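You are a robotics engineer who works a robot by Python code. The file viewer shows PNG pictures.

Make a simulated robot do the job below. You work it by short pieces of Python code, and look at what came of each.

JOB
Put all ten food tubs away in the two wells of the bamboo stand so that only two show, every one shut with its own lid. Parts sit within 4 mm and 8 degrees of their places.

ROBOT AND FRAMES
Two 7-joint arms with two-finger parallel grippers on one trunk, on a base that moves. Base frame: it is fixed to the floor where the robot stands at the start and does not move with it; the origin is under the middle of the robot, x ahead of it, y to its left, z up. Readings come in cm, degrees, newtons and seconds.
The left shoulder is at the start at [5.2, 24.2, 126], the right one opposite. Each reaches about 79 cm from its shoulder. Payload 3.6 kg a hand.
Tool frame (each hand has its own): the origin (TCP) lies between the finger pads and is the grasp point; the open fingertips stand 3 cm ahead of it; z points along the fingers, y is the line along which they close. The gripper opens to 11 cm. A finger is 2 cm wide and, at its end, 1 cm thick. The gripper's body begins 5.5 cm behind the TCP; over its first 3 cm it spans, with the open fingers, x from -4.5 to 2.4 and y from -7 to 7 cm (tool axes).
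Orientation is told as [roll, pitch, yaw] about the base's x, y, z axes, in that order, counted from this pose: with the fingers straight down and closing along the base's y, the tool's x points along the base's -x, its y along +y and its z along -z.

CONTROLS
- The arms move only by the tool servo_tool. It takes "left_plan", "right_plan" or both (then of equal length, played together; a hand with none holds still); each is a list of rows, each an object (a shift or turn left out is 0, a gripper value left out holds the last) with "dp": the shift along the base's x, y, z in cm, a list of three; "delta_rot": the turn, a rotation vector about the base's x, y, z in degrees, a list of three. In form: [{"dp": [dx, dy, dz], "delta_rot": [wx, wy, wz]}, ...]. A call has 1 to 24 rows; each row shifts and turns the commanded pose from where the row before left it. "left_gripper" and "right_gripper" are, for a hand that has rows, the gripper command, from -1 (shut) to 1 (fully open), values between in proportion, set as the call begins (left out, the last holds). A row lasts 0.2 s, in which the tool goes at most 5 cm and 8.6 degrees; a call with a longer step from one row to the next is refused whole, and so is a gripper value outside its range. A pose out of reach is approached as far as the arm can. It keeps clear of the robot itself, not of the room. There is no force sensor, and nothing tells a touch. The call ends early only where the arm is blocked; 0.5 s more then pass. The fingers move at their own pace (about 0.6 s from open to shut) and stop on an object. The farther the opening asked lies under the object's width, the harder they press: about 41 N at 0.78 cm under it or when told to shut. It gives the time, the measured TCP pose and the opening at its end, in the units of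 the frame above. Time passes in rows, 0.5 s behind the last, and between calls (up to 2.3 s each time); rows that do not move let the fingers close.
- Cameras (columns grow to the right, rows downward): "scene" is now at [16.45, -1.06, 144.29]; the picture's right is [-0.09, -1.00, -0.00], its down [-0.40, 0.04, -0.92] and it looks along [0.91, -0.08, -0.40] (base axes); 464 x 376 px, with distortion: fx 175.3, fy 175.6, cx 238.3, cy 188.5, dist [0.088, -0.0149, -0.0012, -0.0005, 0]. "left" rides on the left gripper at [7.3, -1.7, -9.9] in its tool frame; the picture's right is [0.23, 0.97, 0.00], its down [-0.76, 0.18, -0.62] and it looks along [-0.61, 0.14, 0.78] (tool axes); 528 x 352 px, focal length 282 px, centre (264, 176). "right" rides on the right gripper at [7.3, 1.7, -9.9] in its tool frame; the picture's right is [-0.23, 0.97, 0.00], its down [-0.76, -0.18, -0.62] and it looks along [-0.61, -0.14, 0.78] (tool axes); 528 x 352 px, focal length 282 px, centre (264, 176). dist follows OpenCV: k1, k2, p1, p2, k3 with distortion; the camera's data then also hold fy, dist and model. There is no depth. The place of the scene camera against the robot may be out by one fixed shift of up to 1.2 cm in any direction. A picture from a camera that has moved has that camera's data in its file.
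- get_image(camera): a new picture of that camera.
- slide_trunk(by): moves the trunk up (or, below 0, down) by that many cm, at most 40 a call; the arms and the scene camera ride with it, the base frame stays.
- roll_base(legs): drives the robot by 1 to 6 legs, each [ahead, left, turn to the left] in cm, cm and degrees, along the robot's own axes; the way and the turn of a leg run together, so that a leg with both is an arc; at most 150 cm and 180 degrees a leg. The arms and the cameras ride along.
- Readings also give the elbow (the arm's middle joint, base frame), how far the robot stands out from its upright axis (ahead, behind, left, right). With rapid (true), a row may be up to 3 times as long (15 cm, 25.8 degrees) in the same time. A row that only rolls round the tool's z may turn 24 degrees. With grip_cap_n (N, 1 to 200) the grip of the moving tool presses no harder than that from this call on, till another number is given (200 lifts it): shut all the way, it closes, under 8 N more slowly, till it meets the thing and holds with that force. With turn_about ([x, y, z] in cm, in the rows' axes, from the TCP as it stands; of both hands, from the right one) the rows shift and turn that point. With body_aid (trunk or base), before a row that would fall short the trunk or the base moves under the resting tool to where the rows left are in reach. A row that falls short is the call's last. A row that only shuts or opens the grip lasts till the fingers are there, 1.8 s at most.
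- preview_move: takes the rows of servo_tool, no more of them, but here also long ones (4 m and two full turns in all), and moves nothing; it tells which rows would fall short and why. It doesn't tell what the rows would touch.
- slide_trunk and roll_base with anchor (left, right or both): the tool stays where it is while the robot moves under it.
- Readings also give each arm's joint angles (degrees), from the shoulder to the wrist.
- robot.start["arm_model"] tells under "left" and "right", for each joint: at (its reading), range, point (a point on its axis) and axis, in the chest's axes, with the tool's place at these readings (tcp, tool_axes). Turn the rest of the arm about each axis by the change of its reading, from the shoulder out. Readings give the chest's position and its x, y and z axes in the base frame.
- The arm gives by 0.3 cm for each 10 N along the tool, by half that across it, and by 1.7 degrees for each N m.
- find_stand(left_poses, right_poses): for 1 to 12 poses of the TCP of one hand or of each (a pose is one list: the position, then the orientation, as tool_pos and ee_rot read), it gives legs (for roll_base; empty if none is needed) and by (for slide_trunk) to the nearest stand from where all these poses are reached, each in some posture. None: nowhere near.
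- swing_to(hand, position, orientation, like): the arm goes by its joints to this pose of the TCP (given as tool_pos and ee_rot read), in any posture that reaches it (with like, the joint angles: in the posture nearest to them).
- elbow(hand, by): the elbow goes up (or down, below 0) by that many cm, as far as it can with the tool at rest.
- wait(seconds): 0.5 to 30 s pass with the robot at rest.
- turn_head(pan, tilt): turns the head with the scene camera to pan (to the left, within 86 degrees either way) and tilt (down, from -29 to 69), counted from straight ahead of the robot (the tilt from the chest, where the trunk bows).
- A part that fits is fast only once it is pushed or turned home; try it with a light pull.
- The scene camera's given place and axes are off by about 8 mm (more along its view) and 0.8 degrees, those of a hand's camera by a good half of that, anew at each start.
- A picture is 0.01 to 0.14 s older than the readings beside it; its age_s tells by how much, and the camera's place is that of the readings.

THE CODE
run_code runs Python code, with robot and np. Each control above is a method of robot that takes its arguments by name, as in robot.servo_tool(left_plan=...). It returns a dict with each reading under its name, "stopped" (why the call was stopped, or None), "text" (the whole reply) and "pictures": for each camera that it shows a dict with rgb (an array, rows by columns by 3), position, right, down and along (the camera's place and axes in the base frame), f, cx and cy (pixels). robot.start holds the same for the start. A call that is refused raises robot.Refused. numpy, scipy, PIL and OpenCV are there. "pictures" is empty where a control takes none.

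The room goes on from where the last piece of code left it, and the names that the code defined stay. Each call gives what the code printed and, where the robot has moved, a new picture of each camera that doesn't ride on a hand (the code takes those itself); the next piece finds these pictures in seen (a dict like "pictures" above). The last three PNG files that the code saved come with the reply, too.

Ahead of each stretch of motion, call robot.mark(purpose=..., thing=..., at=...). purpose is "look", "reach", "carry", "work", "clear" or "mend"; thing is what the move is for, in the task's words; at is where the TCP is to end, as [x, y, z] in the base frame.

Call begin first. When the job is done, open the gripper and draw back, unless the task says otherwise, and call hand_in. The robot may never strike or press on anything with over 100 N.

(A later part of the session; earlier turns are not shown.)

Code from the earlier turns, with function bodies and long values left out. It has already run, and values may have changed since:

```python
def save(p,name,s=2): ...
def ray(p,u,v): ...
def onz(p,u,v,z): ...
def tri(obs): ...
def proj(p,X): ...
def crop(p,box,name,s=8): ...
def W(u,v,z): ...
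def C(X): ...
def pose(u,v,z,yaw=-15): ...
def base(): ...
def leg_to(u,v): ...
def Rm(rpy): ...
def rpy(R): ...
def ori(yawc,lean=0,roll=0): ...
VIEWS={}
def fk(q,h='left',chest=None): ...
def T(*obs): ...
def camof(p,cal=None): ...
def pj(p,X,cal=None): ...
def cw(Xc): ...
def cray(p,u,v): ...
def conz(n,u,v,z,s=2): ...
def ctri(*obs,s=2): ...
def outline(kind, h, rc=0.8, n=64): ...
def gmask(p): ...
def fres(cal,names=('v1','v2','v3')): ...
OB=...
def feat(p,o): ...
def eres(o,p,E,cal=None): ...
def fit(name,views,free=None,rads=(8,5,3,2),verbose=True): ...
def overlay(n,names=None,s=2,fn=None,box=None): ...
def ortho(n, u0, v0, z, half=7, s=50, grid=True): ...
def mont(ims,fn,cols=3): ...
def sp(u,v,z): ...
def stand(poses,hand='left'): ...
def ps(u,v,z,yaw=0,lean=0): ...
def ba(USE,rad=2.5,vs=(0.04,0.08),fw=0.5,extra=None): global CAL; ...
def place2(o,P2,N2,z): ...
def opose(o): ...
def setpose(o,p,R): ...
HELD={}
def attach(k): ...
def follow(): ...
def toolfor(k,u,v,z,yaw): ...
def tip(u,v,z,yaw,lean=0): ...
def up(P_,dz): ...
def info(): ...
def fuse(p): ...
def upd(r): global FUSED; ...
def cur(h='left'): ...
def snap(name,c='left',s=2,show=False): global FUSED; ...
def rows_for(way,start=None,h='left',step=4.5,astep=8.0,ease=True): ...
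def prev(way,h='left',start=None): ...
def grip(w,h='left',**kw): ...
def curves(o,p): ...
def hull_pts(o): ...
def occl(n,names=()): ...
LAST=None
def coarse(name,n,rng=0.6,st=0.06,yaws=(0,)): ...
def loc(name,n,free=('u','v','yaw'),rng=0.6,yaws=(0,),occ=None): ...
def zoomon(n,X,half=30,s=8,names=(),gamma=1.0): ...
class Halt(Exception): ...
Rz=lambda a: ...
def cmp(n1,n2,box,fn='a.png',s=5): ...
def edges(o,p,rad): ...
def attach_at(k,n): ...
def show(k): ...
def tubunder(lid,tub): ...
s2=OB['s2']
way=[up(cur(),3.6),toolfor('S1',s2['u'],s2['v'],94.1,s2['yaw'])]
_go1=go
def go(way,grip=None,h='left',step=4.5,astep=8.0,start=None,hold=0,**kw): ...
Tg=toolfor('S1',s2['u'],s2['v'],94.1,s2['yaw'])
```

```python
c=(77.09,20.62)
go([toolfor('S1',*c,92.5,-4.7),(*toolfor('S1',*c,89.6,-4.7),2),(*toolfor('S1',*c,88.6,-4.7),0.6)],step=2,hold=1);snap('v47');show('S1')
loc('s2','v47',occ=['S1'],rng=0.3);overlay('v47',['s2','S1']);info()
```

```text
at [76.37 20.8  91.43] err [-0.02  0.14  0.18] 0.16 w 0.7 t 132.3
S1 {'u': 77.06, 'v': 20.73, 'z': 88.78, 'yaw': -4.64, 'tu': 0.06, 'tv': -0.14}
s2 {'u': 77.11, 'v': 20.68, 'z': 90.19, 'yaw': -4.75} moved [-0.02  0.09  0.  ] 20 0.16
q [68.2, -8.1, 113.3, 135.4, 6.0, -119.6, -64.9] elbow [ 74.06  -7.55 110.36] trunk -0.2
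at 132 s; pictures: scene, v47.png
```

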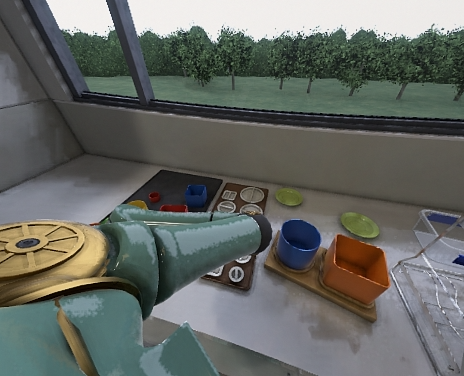

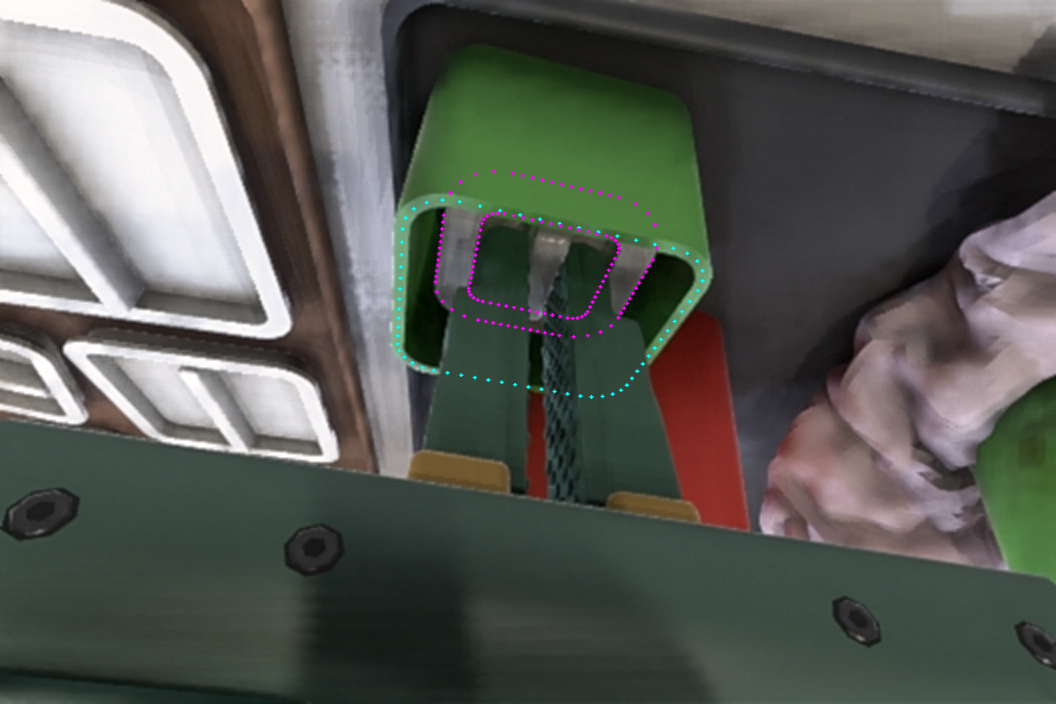

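```python
robot.mark(purpose='clear',thing='smallest square tub, shut',at=up(cur(),8)[0].tolist())
grip(0.97);HELD.clear()
go([up(LAST,1.5)],start=LAST,step=1);snap('v48');loc('S1','v48',free=('u','v','z','yaw'),rng=0.3);overlay('v48',['s2','S1'])
```

```text
grip 0.96 [76.43 20.75 91.25] [0.2, -18.4, -19.9]
at [76.37 20.69 92.75] err [-0.02  0.03  0.  ] 0.16 w 0.96 t 134.1
S1 {'u': 77.09, 'v': 20.64, 'z': 88.85, 'yaw': -4.88, 'tu': 0.06, 'tv': -0.14} moved [ 0.02 -0.09  0.06] 41 0.18
at 134 s; pictures: scene, v48.png
```

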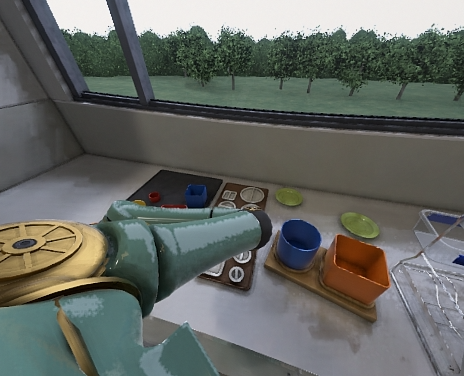

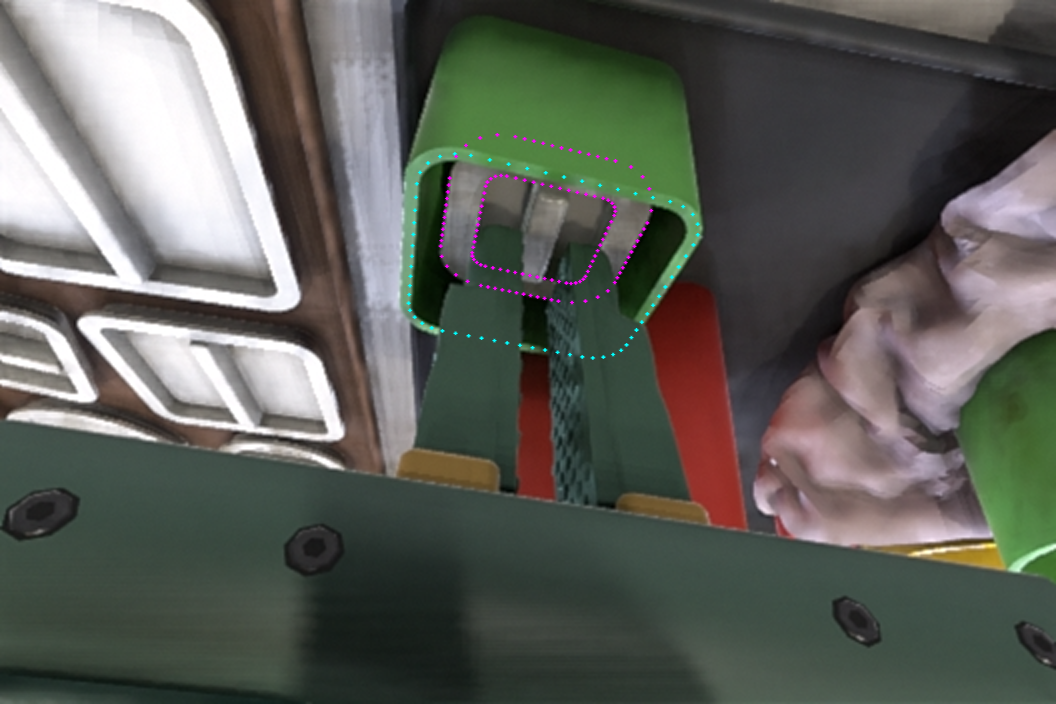

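```python
NV=[49]
def nsnap():
    n='v%d'%NV[0];NV[0]+=1;snap(n);return n
def tipnow(): p,R=cur(); return C(p+3*R[:,2])
for k in OB:
    if k[0] in 'RS': OB[k]['t']=0.25
def over_lid(k,yaw,lean,via,w=1.7,h=3.2):
    o=OB[k];s=np.sin(np.radians(lean));G=tip(o['u'],o['v'],o['z']-0.6+abs(s),yaw,lean)
    robot.mark(purpose='reach',thing=LN[k],at=G[0].tolist())
    go(via+[up(G,h)],grip=w,hold=2);info();n=nsnap();loc(k,n,rng=0.4);return n
def take_lid(k,yaw,lean):
    o=OB[k];s=np.sin(np.radians(lean));a=np.radians(yaw);d=0.6*s
    G=tip(o['u']+d*np.cos(a),o['v']+d*np.sin(a),o['z']-0.6+abs(s),yaw,lean)
    go([(*up(G,1.2),2),(*G,0.8)],hold=1)
    if cur()[0][2]-G[0][2]>0.35: raise Halt('held up')
    grip(0);n=nsnap();loc(k,n,free=('u','v','yaw','z'),rng=0.3);print('in hand',attach(k));return n
SZ={'1':'smallest','2':'second','3':'middle','4':'fourth','5':'largest'}
TN={a+i:'%s %s tub'%(SZ[i],b) for a,b in(('r','round'),('s','square')) for i in SZ};LN={k.upper():'lid of the '+v for k,v in TN.items()}
n=over_lid('S2',OB['S2']['yaw'],16,[up(cur(),7),tip(95,11,97,0,16)]);overlay(n,['S2','R5','R3'])
n=take_lid('S2',OB['S2']['yaw'],16);overlay(n,['S2'])
```

```text
at [111.33   9.09  91.99] err [ 0.18 -0.12 -0.15] 0.22 w 1.74 t 137.7
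q [73.1, 6.1, 81.8, 51.3, -34.7, -83.1, -5.4] elbow [ 79.19  -1.33 114.39] trunk -0.3
S2 {'u': 112.08, 'v': 9.19, 'z': 86.39, 'yaw': -0.75} moved [ 0.1  -0.02  0.  ] 78 0.15
at [111.34   9.32  89.11] err [-0.07  0.12  0.17] 0.24 w 1.74 t 139.2
grip 0.64 [111.39   9.3   89.15] [0.1, -16.1, -15.9]
S2 {'u': 112.11, 'v': 9.3, 'z': 86.42, 'yaw': -0.94} moved [0.04 0.11 0.04] 54 0.18
in hand [0.06 0.01 2.72]
at 140 s; pictures: scene, v49.png, v50.png
```

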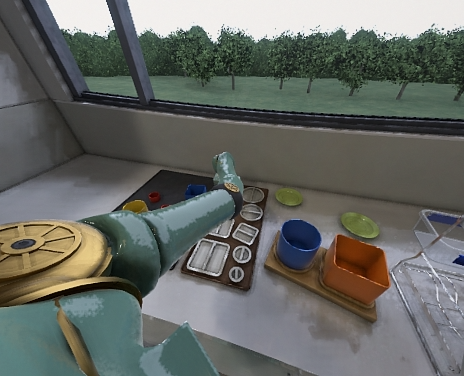

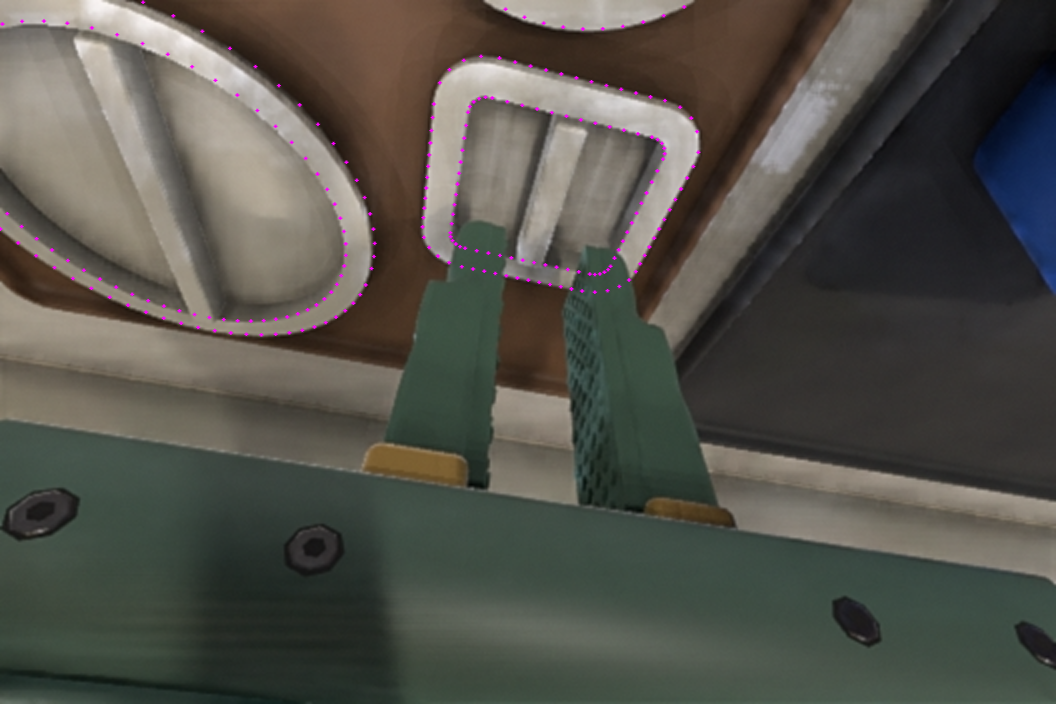

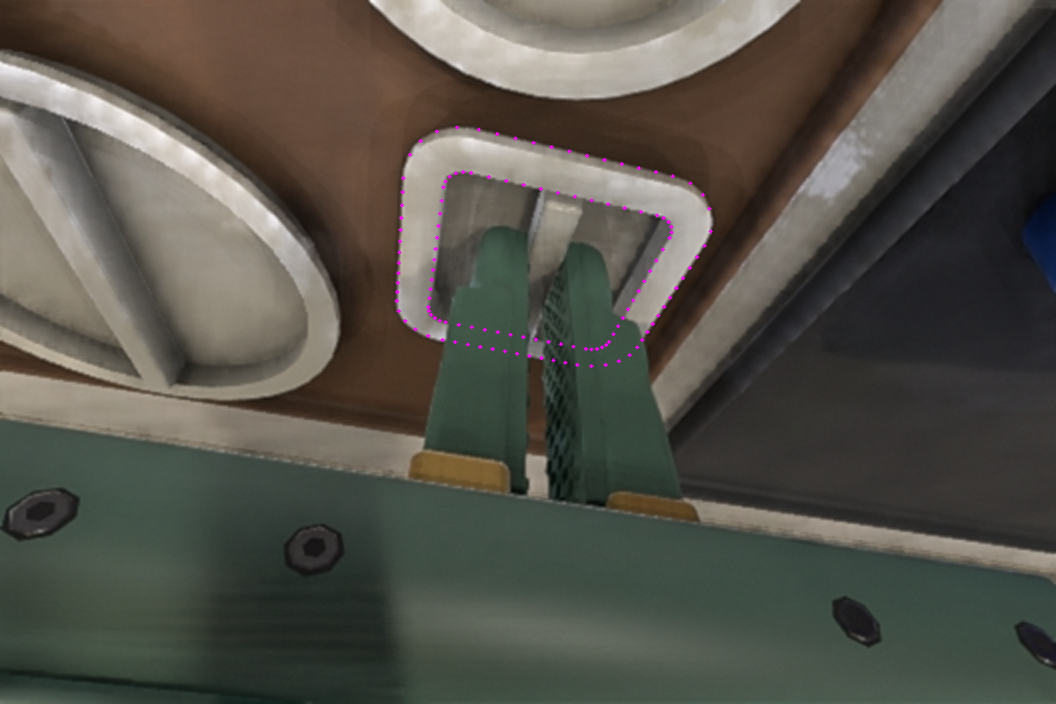

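```python
def over_tub(L_,T_,yaw,via,h=2.4):
    o=OB[T_];Tg=toolfor(L_,o['u'],o['v'],o['z']+h,yaw)
    robot.mark(purpose='carry',thing=LN[L_],at=up(Tg,0.25-h)[0].tolist())
    go(via+[Tg],hold=2);info();n=nsnap();loc(T_,n,occ=[L_],rng=0.3);show(L_);return n
def press_lid(L_,T_,yaw,over=0.85):
    o=OB[T_];f=lambda z: toolfor(L_,o['u'],o['v'],z,yaw)
    robot.mark(purpose='work',thing=LN[L_],at=f(o['z']+0.25)[0].tolist())
    go([(*f(o['z']+1.4),1.0),(*f(o['z']+0.0),0.45)],hold=1);n1=nsnap();show(L_);print('over rim',round(OB[L_]['z']-o['z'],2))
    if OB[L_]['z']-o['z']>0.62: raise Halt('lid not in')
    go([up(LAST,0.25-over)],start=LAST,step=0.4,hold=1);n2=nsnap();show(L_);print('over rim',round(OB[L_]['z']-o['z'],2));return n1,n2
def lift_check(L_,T_,dz=2.0):
    n0='v%d'%(NV[0]-1);z0=cur()[0][2]
    go([up(LAST,z0+dz-LAST[0][2])],start=LAST,step=1.0,hold=1);n=nsnap();show(L_);tubunder(L_,T_)
    cmp(n0,n,(170,0,390,200),s=2,fn='lift.png');return n
yw=OB['s2']['yaw']
n=over_tub('S2','s2',yw,[up(cur(),4),toolfor('S2',100,10,92.5,-2),toolfor('S2',79,13,93.3,yw)]);overlay(n,['S2','s2','S1'])
```

```text
at [76.44 20.81 95.15] err [ 0.03  0.09 -0.07] 0.2 w 0.64 t 142.7
q [78.1, -4.9, 111.1, 138.3, -8.5, -115.8, -72.2] elbow [ 76.93  -6.89 115.73] trunk 0.1
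s2 {'u': 76.94, 'v': 20.67, 'z': 90.19, 'yaw': -4.81} moved [-0.17 -0.02  0.  ] 23 0.14
S2 {'u': 77.04, 'v': 20.76, 'z': 92.53, 'yaw': -4.57, 'tu': -0.1, 'tv': 0.04}
at 143 s; pictures: scene, v51.png
```

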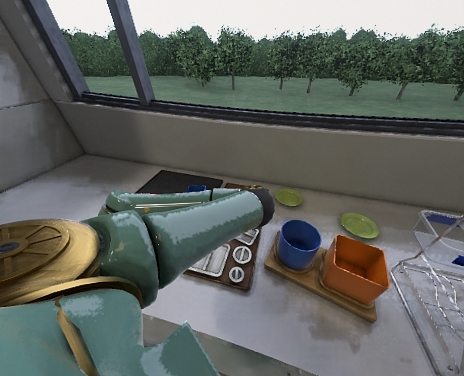

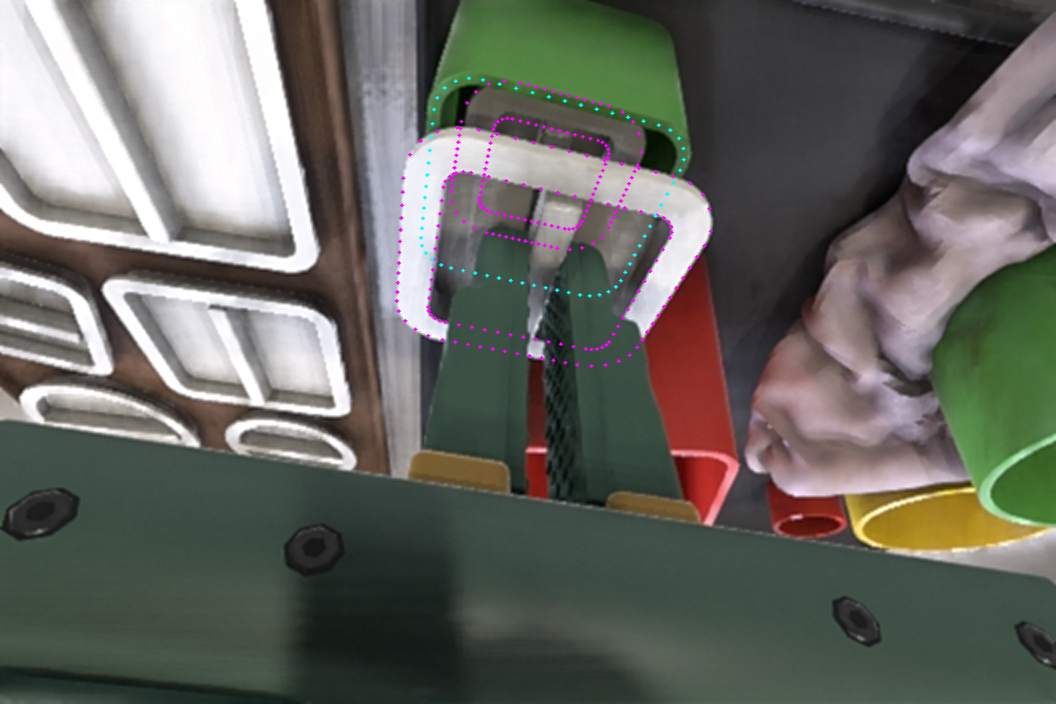

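```python
OB['s2'].update(u=77.0,v=20.67)
press_lid('S2','s2',-4.75);lift_check('S2','s2')
```

```text
at [76.28 20.73 93.33] err [-0.02  0.02  0.51] 0.35 w 0.64 t 144.2
S2 {'u': 77.01, 'v': 20.6, 'z': 90.62, 'yaw': -4.59, 'tu': -0.15, 'tv': -0.24}
over rim 0.43
at [76.22 20.62 93.1 ] err [-0.08 -0.09  0.88] 0.32 w 0.64 t 145.3
S2 {'u': 76.96, 'v': 20.63, 'z': 90.48, 'yaw': -4.62, 'tu': 0.0, 'tv': -0.26}
over rim 0.29
at [76.3  20.69 95.14] err [ 0.   -0.01  0.04] 0.27 w 0.64 t 146.8
S2 {'u': 76.98, 'v': 20.65, 'z': 92.51, 'yaw': -4.6, 'tu': -0.15, 'tv': 0.07}
at 147 s; pictures: scene, lift.png
```

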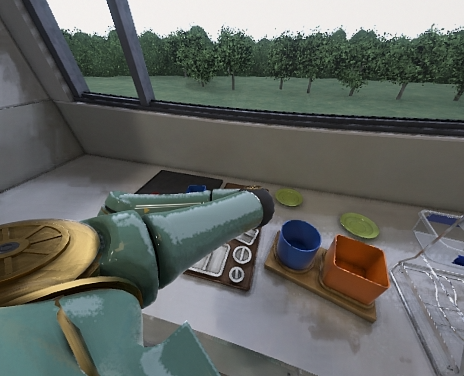

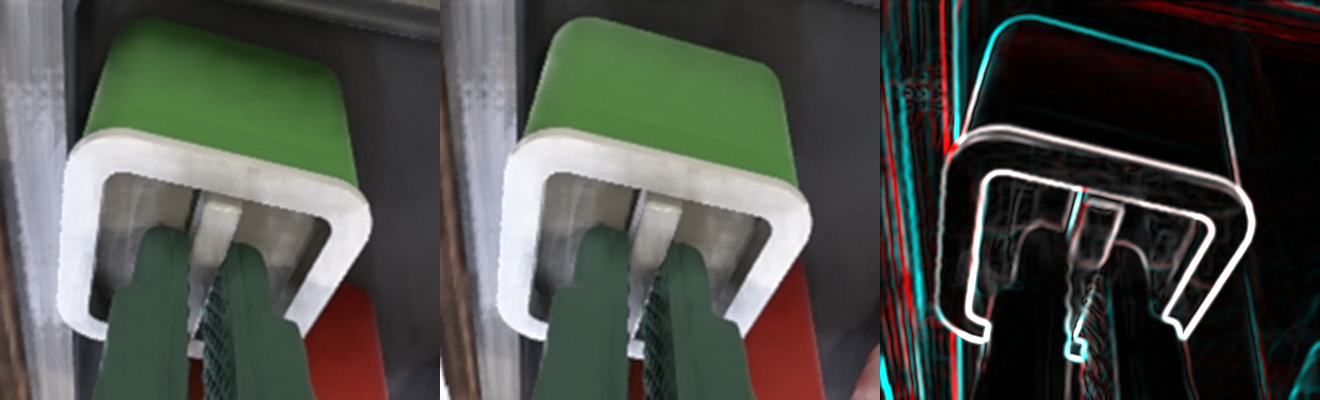

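```python
def over_outer(L_,T_,O_,yaw,via,gap=1.2):
    o=OB[O_];Ht=2*int(T_[1])+0.95
    Tg=toolfor(L_,o['u'],o['v'],o['z']+Ht+gap,yaw)
    robot.mark(purpose='carry',thing=TN[T_]+', shut',at=up(Tg,-Ht-gap-1.4)[0].tolist())
    go(via+[Tg],hold=2,step=4);info();n=nsnap();loc(O_,n,occ=[L_,T_],rng=0.4);show(L_);return n
def lower_in(L_,T_,O_,yaw):
    o=OB[O_];f=lambda z: toolfor(L_,o['u'],o['v'],z,yaw);Ht=2*int(T_[1])+0.95
    go([(*f(o['z']+Ht-1.0),1.2),(*f(o['z']+0.8),2.5)],hold=1);
    if cur()[0][2]-LAST[0][2]>0.4: raise Halt('held up')
    n=nsnap();loc(O_,n,free=('u','v'),occ=[L_,T_],rng=0);show(L_)
    go([(*f(o['z']-0.8),1.2),(*f(o['z']-1.55),0.6)],hold=1);n=nsnap();show(L_);loc(O_,n,free=('u','v'),occ=[],rng=0);return n
def let_go(L_,w=1.6,dz=3.5):
    robot.mark(purpose='clear',thing=TN[L_.lower()]+', shut',at=up(cur(),dz)[0].tolist())
    grip(w);HELD.clear();go([up(LAST,dz)],start=LAST,step=2);n=nsnap();return n
yw=OB['s3']['yaw']
n=over_outer('S2','s2','s3',yw,[toolfor('S2',77,20.7,100.4,-4),toolfor('S2',100,22.7,100.4,yw)]);overlay(n,['S2','s3'])
```

```text
at [104.3   22.9  101.01] err [0.1  0.01 0.04] 0.47 w 0.64 t 149.5
q [84.2, 8.7, 89.9, 78.9, -38.7, -94.2, -21.3] elbow [ 81.04  -0.57 120.11] trunk 0.0
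s3 {'u': 104.84, 'v': 23.03, 'z': 92.19, 'yaw': 8.9, 'tu': -0.04, 'tv': -0.03} moved [-0.04 -0.    0.  ] 17 0.19
S2 {'u': 104.92, 'v': 23.07, 'z': 98.39, 'yaw': 8.88, 'tu': 0.13, 'tv': -0.18}
at 150 s; pictures: scene, v55.png
```

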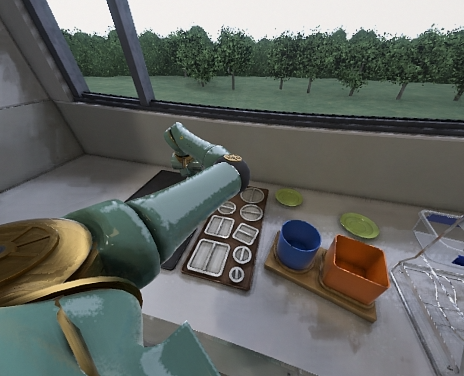

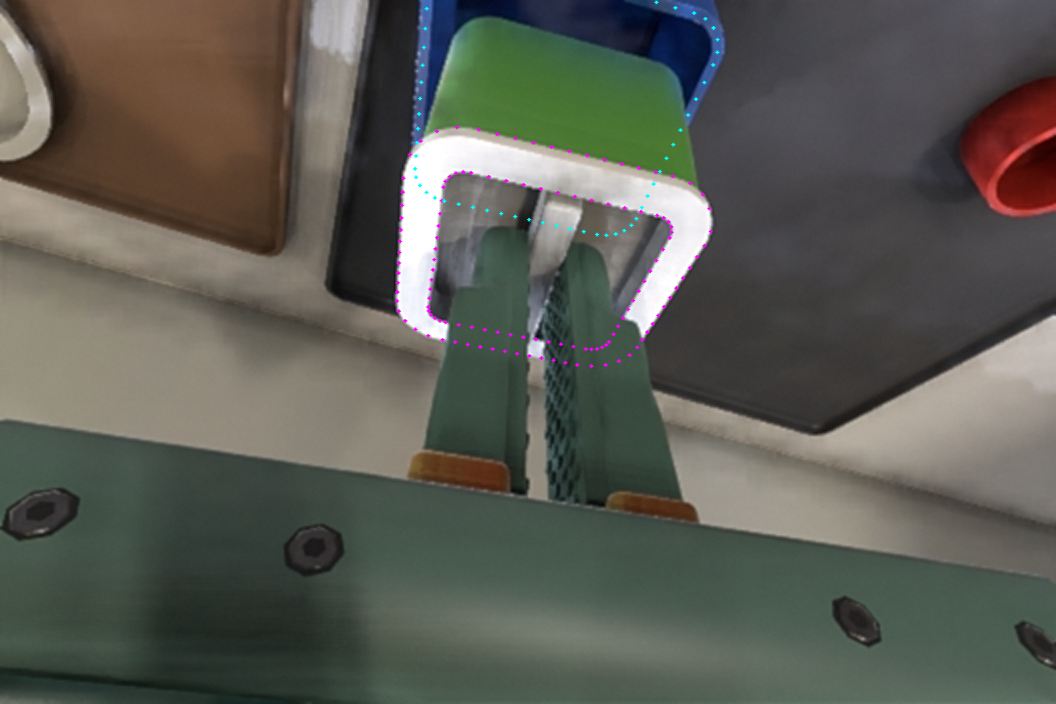

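```python
n=lower_in('S2','s2','s3',9.1);overlay(n,['S2','s3'])
n=let_go('S2');loc('s3',n,free=('u','v','yaw'),rng=0.2);loc('S2',n,free=('u','v','yaw'),rng=0.2);overlay(n,['S2','s3'])
```

```text
at [104.2   22.92  95.5 ] err [ 0.05  0.02 -0.12] 0.37 w 0.64 t 150.8
s3 {'u': 104.85, 'v': 23.0, 'z': 92.19, 'yaw': 8.9, 'tu': -0.04, 'tv': -0.03} moved [ 0.01 -0.03  0.  ] 28 0.22
S2 {'u': 104.87, 'v': 23.06, 'z': 92.9, 'yaw': 9.3, 'tu': 0.21, 'tv': -0.05}
at [104.25  22.96  93.43] err [0.09 0.09 0.16] 0.37 w 0.64 t 152.2
S2 {'u': 104.8, 'v': 23.08, 'z': 90.79, 'yaw': 8.85, 'tu': -0.15, 'tv': 0.22}
s3 {'u': 104.81, 'v': 23.1, 'z': 92.19, 'yaw': 8.9, 'tu': -0.04, 'tv': -0.03} moved [-0.04  0.09  0.  ] 41 0.26
grip 1.58 [104.2   23.    93.43] [0.0, -15.8, -6.1]
at [104.13  22.93  96.9 ] err [-0.03  0.06  0.13] 0.37 w 1.58 t 154.2
s3 {'u': 104.79, 'v': 23.06, 'z': 92.19, 'yaw': 9.33, 'tu': -0.04, 'tv': -0.03} moved [-0.02 -0.04  0.  ] 44 0.13
S2 {'u': 104.77, 'v': 23.04, 'z': 90.79, 'yaw': 8.67, 'tu': -0.15, 'tv': 0.22} moved [-0.03 -0.04  0.  ] 82 0.14
at 154 s; pictures: scene, v57.png, v58.png
```

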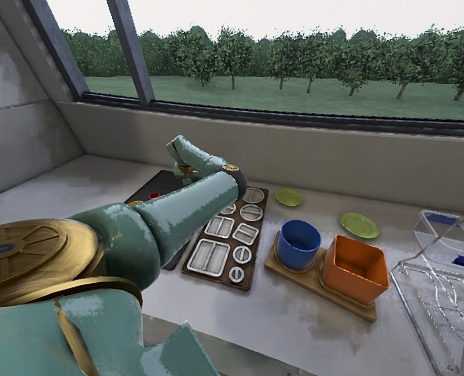

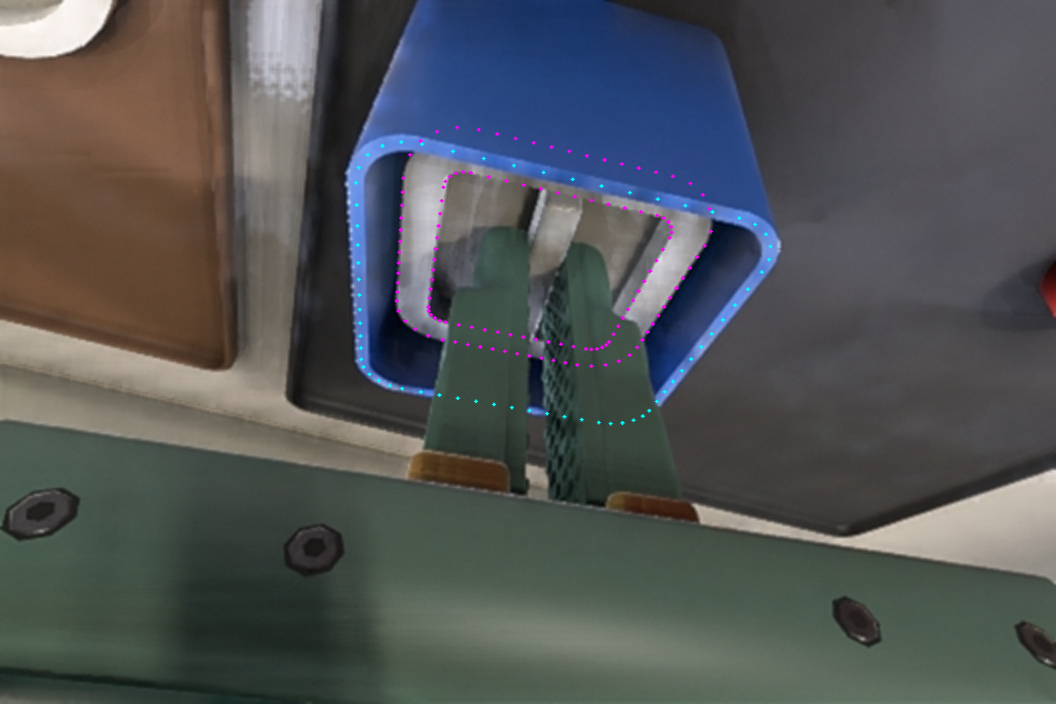

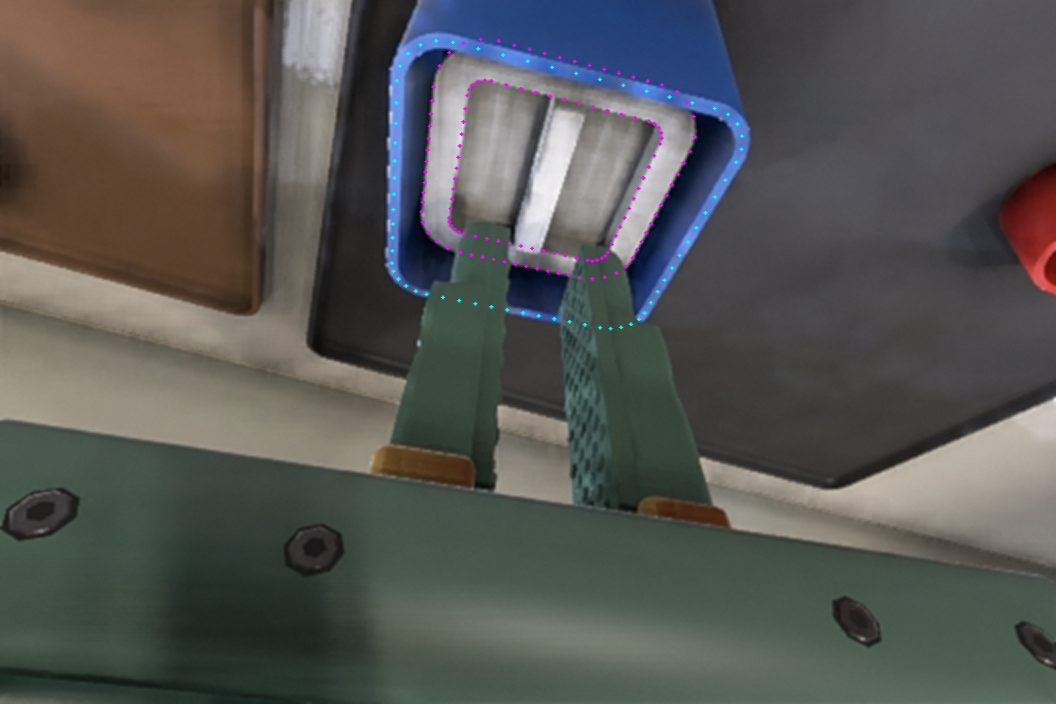

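```python
OB['S3']['yaw']+=90
n=over_lid('S3',OB['S3']['yaw'],0,[up(cur(),2),tip(97,6,95,50,5)]);overlay(n,['S3','R4','S4'])
n=take_lid('S3',OB['S3']['yaw'],0)
yw=OB['s3']['yaw']
n=over_tub('S3','s3',yw,[up(cur(),4),toolfor('S3',101,11,94.7,30)]);overlay(n,['S3','s3','S2'])
```

```text
at [91.84 -3.5  91.82] err [ 0.05 -0.23 -0.16] 0.18 w 1.66 t 157.0
q [102.0, -23.5, 128.1, 96.0, -76.3, -63.5, 54.2] elbow [ 71.72 -15.92 127.63] trunk 0.0
S3 {'u': 91.71, 'v': -3.25, 'z': 86.38, 'yaw': 75.63} moved [-0.08  0.01  0.  ] 66 0.2
at [91.56 -3.15 89.01] err [-0.15  0.1   0.23] 0.17 w 1.66 t 158.2
grip 0.68 [91.55 -3.2  89.01] [0.4, 0.0, 60.7]
S3 {'u': 91.57, 'v': -3.18, 'z': 86.43, 'yaw': 75.53} moved [-0.13  0.07  0.04] 68 0.39
in hand [0.   0.01 2.56]
at [104.71  23.14  97.01] err [-0.09  0.1  -0.14] 0.34 w 0.68 t 161.8
q [94.8, 22.7, 113.4, 52.8, -80.1, -84.5, -9.1] elbow [ 82.59   6.37 124.47] trunk -0.0
s3 {'u': 104.85, 'v': 23.24, 'z': 92.19, 'yaw': 9.33, 'tu': -0.04, 'tv': -0.03} moved [0.06 0.18 0.  ] 0 None
S3 {'u': 104.77, 'v': 23.15, 'z': 94.42, 'yaw': 9.06, 'tu': -0.04, 'tv': -0.01}
at 162 s; pictures: scene, v59.png, v61.png
```

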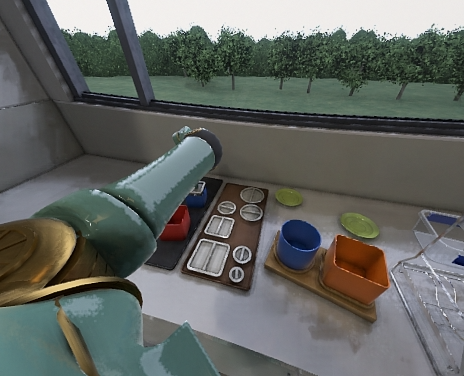

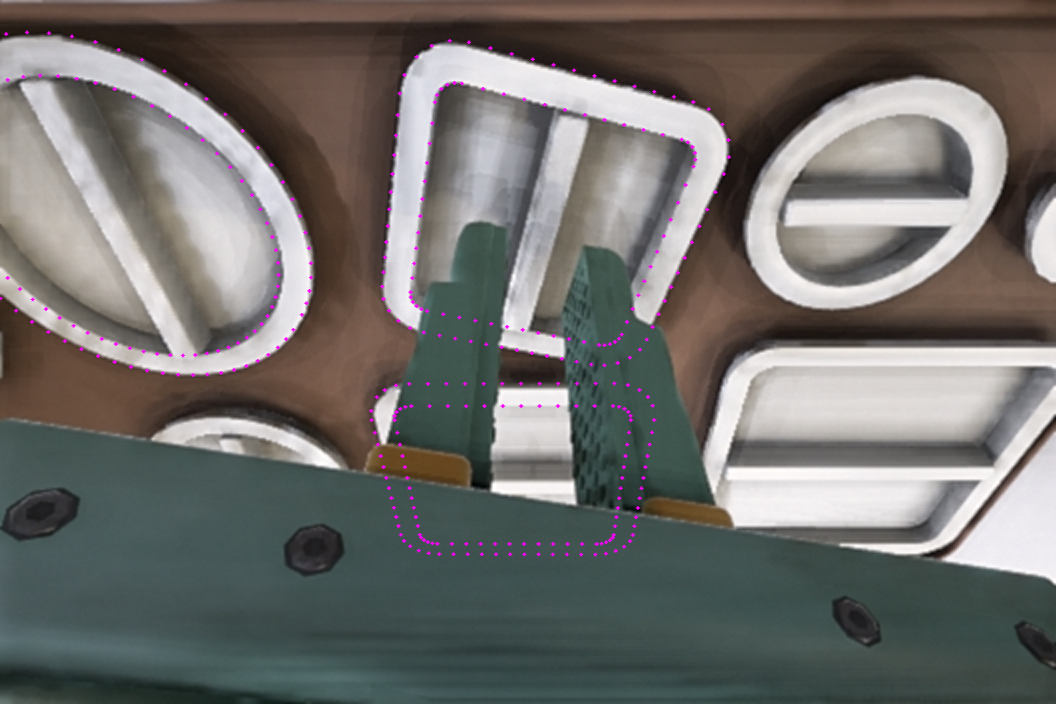

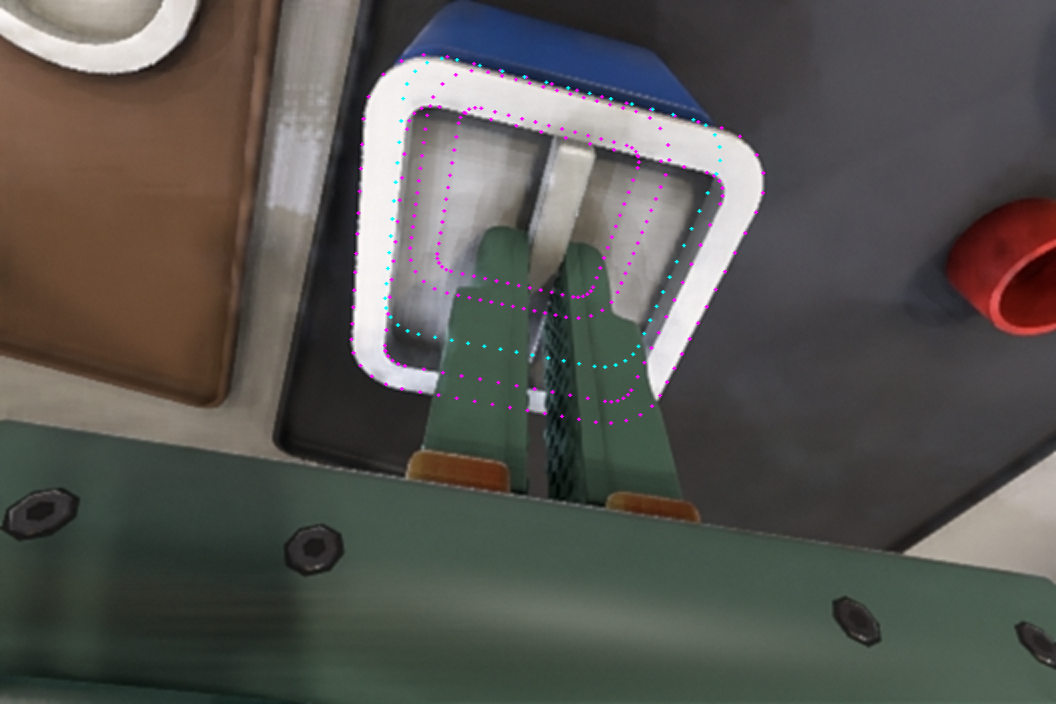

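```python
OB['s3'].update(u=104.8,v=23.05,yaw=9.2,tu=0,tv=0)
OB['t']=dict(OB['s3'],hf=3.99,H=6.63);loc('t',n,free=('u','v'),rng=0,occ=['S3'])
for k in('r1','R3'): OB['t']=dict(OB[k]);loc('t',n,rng=0.3)
OB.pop('t');
```

```text
t {'u': 104.77, 'v': 23.03, 'z': 92.19, 'yaw': 9.2, 'tu': 0, 'tv': 0} moved [-0.03 -0.02  0.  ] 17 0.17
t {'u': 101.16, 'v': 42.34, 'z': 88.2} moved [0.01 0.02 0.  ] 30 0.07
t {'u': 103.56, 'v': 8.04, 'z': 86.38} moved [-0.01 -0.02  0.  ] 30 0.14
at 162 s; pictures: none, as the robot has not moved
```

```python
OB['s3'].update(u=104.78,v=23.04)
press_lid('S3','s3',9.2);lift_check('S3','s3')
```

```text
at [104.7   22.99  95.12] err [-0.09 -0.03  0.37] 0.11 w 0.68 t 163.2
S3 {'u': 104.74, 'v': 23.08, 'z': 92.55, 'yaw': 9.19, 'tu': 0.01, 'tv': -0.01}
over rim 0.36
at [104.72  22.99  95.  ] err [-0.07 -0.03  0.85] 0.15 w 0.68 t 164.3
S3 {'u': 104.76, 'v': 23.06, 'z': 92.47, 'yaw': 9.22, 'tu': 0.07, 'tv': -0.07}
over rim 0.28
at [104.87  23.02  97.13] err [ 0.08 -0.    0.1 ] 0.11 w 0.68 t 165.8
S3 {'u': 104.87, 'v': 22.98, 'z': 94.57, 'yaw': 9.18, 'tu': 0.04, 'tv': 0.07}
at 166 s; pictures: scene, lift.png
```

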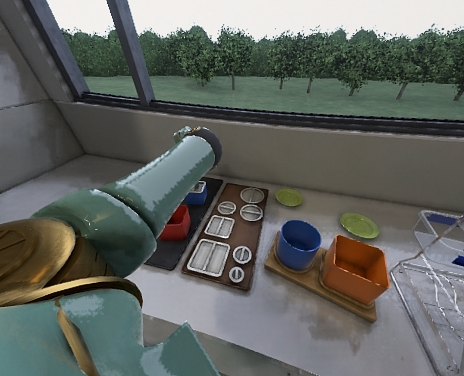

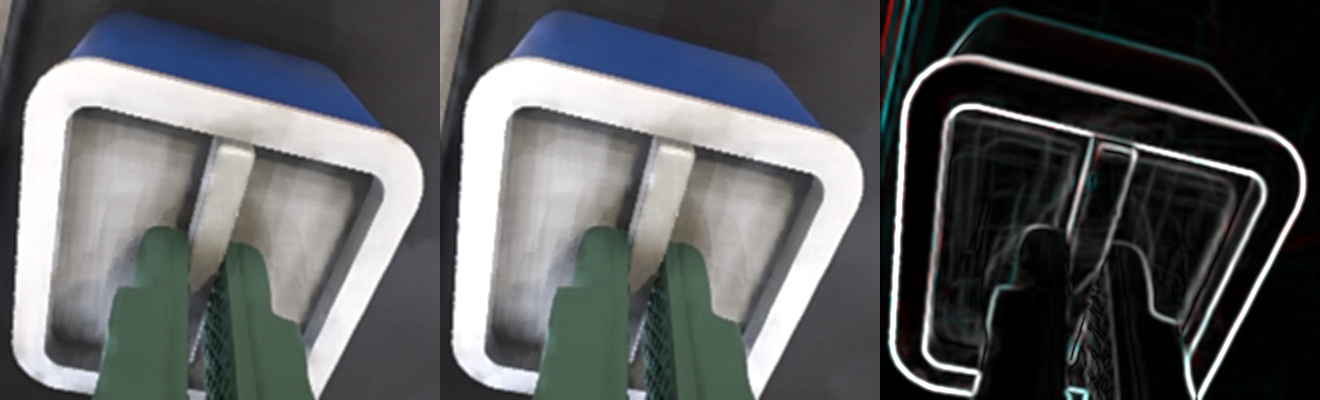

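```python
def locsoft(k,n,occ,minpts=14):
    o0=dict(OB[k]);occl(n,occ);E=edges(OB[k],VIEWS[n],3)
    if len(E)<minpts: print(k,'hidden, keep',len(E));return
    loc(k,n,free=('u','v'),rng=0)
    d=np.hypot(OB[k]['u']-o0['u'],OB[k]['v']-o0['v'])
    if d>0.35: OB[k]=o0;raise Halt('moved %.2f'%d)
    for q in'uv': OB[k][q]=0.35*o0[q]+0.65*OB[k][q]
def over_tub(L_,T_,yaw,via,h=2.4):
    o=OB[T_];Tg=toolfor(L_,o['u'],o['v'],o['z']+h,yaw)
    robot.mark(purpose='carry',thing=LN[L_],at=up(Tg,0.25-h)[0].tolist())
    go(via+[Tg],hold=2);info();n=nsnap();locsoft(T_,n,[L_]);show(L_);return n
def over_outer(L_,T_,O_,yaw,via,gap=1.2):
    o=OB[O_];Ht=2*int(T_[1])+0.95
    Tg=toolfor(L_,o['u'],o['v'],o['z']+Ht+gap,yaw)
    robot.mark(purpose='carry',thing=TN[T_]+', shut',at=up(Tg,-Ht-gap-1.4)[0].tolist())
    go(via+[Tg],hold=2,step=4);info();n=nsnap();locsoft(O_,n,[L_,T_]);show(L_);return n
def lower_in(L_,T_,O_,yaw):
    o=OB[O_];f=lambda z: toolfor(L_,OB[O_]['u'],OB[O_]['v'],z,yaw);Ht=2*int(T_[1])+0.95
    go([(*f(o['z']+Ht-1.0),0.9)])
    if cur()[0][2]-LAST[0][2]>0.4: raise Halt('held up')
    go([(*f(o['z']+0.7),2.5)],hold=1)
    n=nsnap();locsoft(O_,n,[L_]);show(L_)
    go([(*f(o['z']-0.8),1.0),(*f(o['z']-1.55),0.6)],hold=1);n=nsnap();show(L_);loc(O_,n,free=('u','v'),occ=[],rng=0);return n
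yw=OB['s4']['yaw']
n=over_outer('S3','s3','s4',yw,[toolfor('S3',103,23,102.4,10)]);overlay(n,['S3','s4','r4','r3'])
```

```text
at [ 87.4   24.26 104.71] err [ 0.1   0.15 -0.19] 0.4 w 0.68 t 167.9
q [110.9, 5.7, 105.7, 109.3, -76.5, -81.4, -43.3] elbow [ 80.03  -2.03 133.6 ] trunk 0.1
s4 hidden, keep 12
S3 {'u': 87.36, 'v': 24.2, 'z': 102.18, 'yaw': 13.95, 'tu': -0.18, 'tv': -0.25}
at 168 s; pictures: scene, v65.png
```

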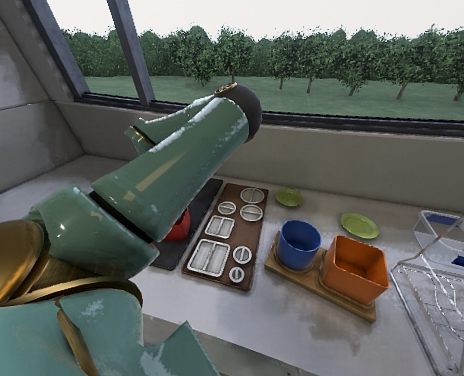

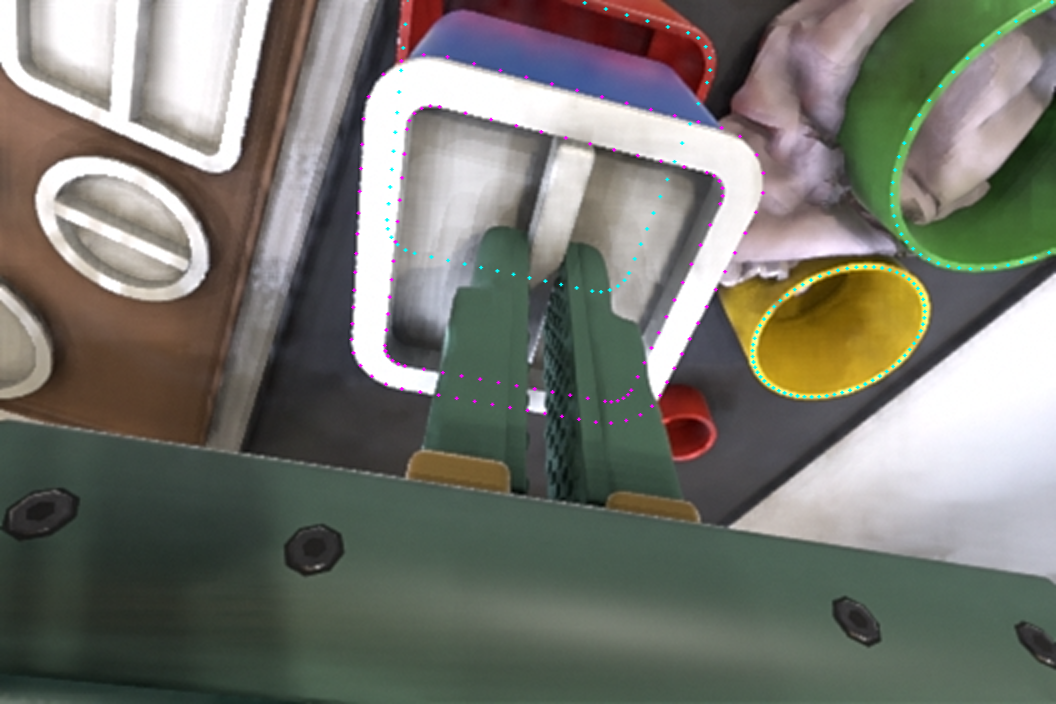

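```python
n=lower_in('S3','s3','s4',yw)
n=let_go('S3');loc('s4',n,free=('u','v','yaw'),rng=0.2);loc('S3',n,free=('u','v','yaw'),rng=0.2);overlay(n,['S3','s4'])
n=over_lid('S4',OB['S4']['yaw'],0,[tip(91,13,96.5,3,0)]);overlay(n,['S4','R3','R4'])
```

```text
at [ 87.26  24.15 102.81] err [-0.03  0.04  0.11] 0.33 w 0.68 t 169.3
at [87.15 24.04 97.5 ] err [-0.15 -0.06  0.05] 0.24 w 0.68 t 170.5
s4 {'u': 87.23, 'v': 24.16, 'z': 94.19, 'yaw': 13.7} moved [-0.06  0.03  0.  ] 39 0.13
S3 {'u': 87.18, 'v': 24.11, 'z': 94.91, 'yaw': 13.91, 'tu': -0.04, 'tv': -0.14}
at [87.23 24.1  95.33] err [-0.03 -0.03  0.13] 0.29 w 0.68 t 172.1
S3 {'u': 87.26, 'v': 24.12, 'z': 92.77, 'yaw': 13.62, 'tu': 0.18, 'tv': 0.03}
s4 {'u': 87.22, 'v': 24.04, 'z': 94.19, 'yaw': 13.7} moved [-0.03 -0.11  0.  ] 45 0.21
grip 1.57 [87.49 24.13 95.26] [0.5, 0.0, -1.3]
at [87.39 24.1  98.57] err [ 0.13 -0.02 -0.13] 0.33 w 1.57 t 173.7
s4 {'u': 87.27, 'v': 24.14, 'z': 94.19, 'yaw': 13.83} moved [0.05 0.1  0.  ] 40 0.27
S3 {'u': 87.28, 'v': 24.21, 'z': 92.77, 'yaw': 13.88, 'tu': 0.18, 'tv': 0.03} moved [0.02 0.09 0.  ] 69 0.23
at [92.82  7.59 92.12] err [ 0.04 -0.03  0.14] 0.11 w 1.68 t 176.0
q [98.8, -11.4, 121.4, 98.0, -70.1, -69.4, -37.0] elbow [ 76.23 -10.94 126.08] trunk -0.2
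S4 {'u': 92.75, 'v': 7.63, 'z': 86.38, 'yaw': -0.49} moved [-0.03  0.01  0.  ] 72 0.35
at 176 s; pictures: scene, v68.png, v69.png
```

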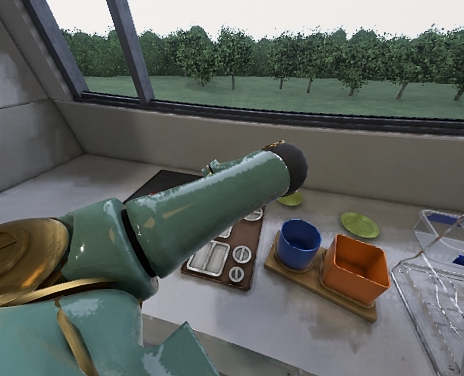

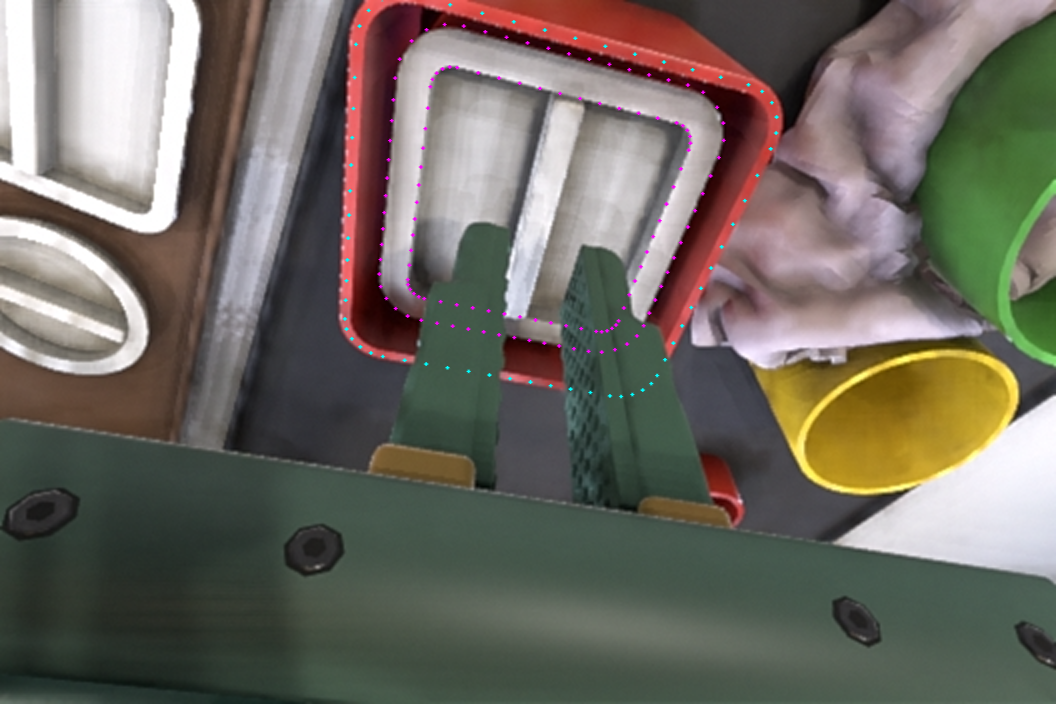

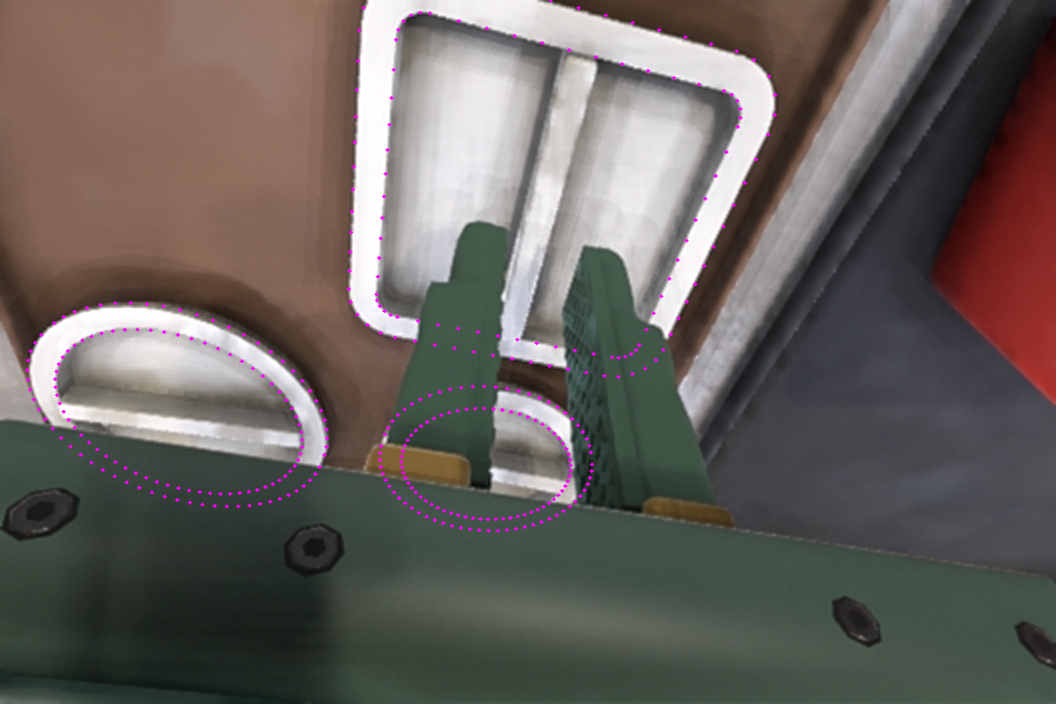

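```python
n=take_lid('S4',OB['S4']['yaw'],0)
OB['s4'].update(u=87.27,v=24.12,yaw=13.73)
def refs(n,names,occ):
    occl(n,occ);D=[]
    for k in names:
        OB['t']=dict(OB[k]);E=edges(OB['t'],VIEWS[n],3)
        if len(E)>=20:
            fit('t',[n],free=['u','v'],rads=(3,2,2),verbose=False);D.append([OB['t']['u']-OB[k]['u'],OB['t']['v']-OB[k]['v']]);print('ref',k,np.array(D[-1]),len(E))
    OB.pop('t',None);return np.mean(D,0) if D else np.zeros(2)
n=over_tub('S4','s4',13.73,[toolfor('S4',92.7,8,96.6,2)]);d=refs(n,['R3','r1','r3','r4'],['S4']);overlay(n,['S4','s4','R3','r1','r3'])
```

```text
at [92.66  7.68 88.76] err [-0.09  0.05 -0.02] 0.11 w 1.68 t 177.3
grip 0.65 [92.7   7.66 88.79] [0.0, 0.0, -15.6]
S4 {'u': 92.78, 'v': 7.62, 'z': 86.35, 'yaw': -0.56} moved [ 0.04 -0.01 -0.03] 76 0.23
in hand [-0.1   0.01  2.41]
at [87.06 24.1  98.85] err [-0.11  0.02 -0.15] 0.33 w 0.65 t 180.0
q [105.2, 7.6, 111.3, 108.0, -71.3, -77.3, -47.3] elbow [ 81.05  -1.65 129.7 ] trunk -0.4
s4 hidden, keep 0
S4 {'u': 87.25, 'v': 24.21, 'z': 96.46, 'yaw': 13.61, 'tu': 0.14, 'tv': 0.24}
ref R3 [-0.14  0.02] 64
ref r3 [-0.04 -0.06] 57
at 180 s; pictures: scene, v71.png
```

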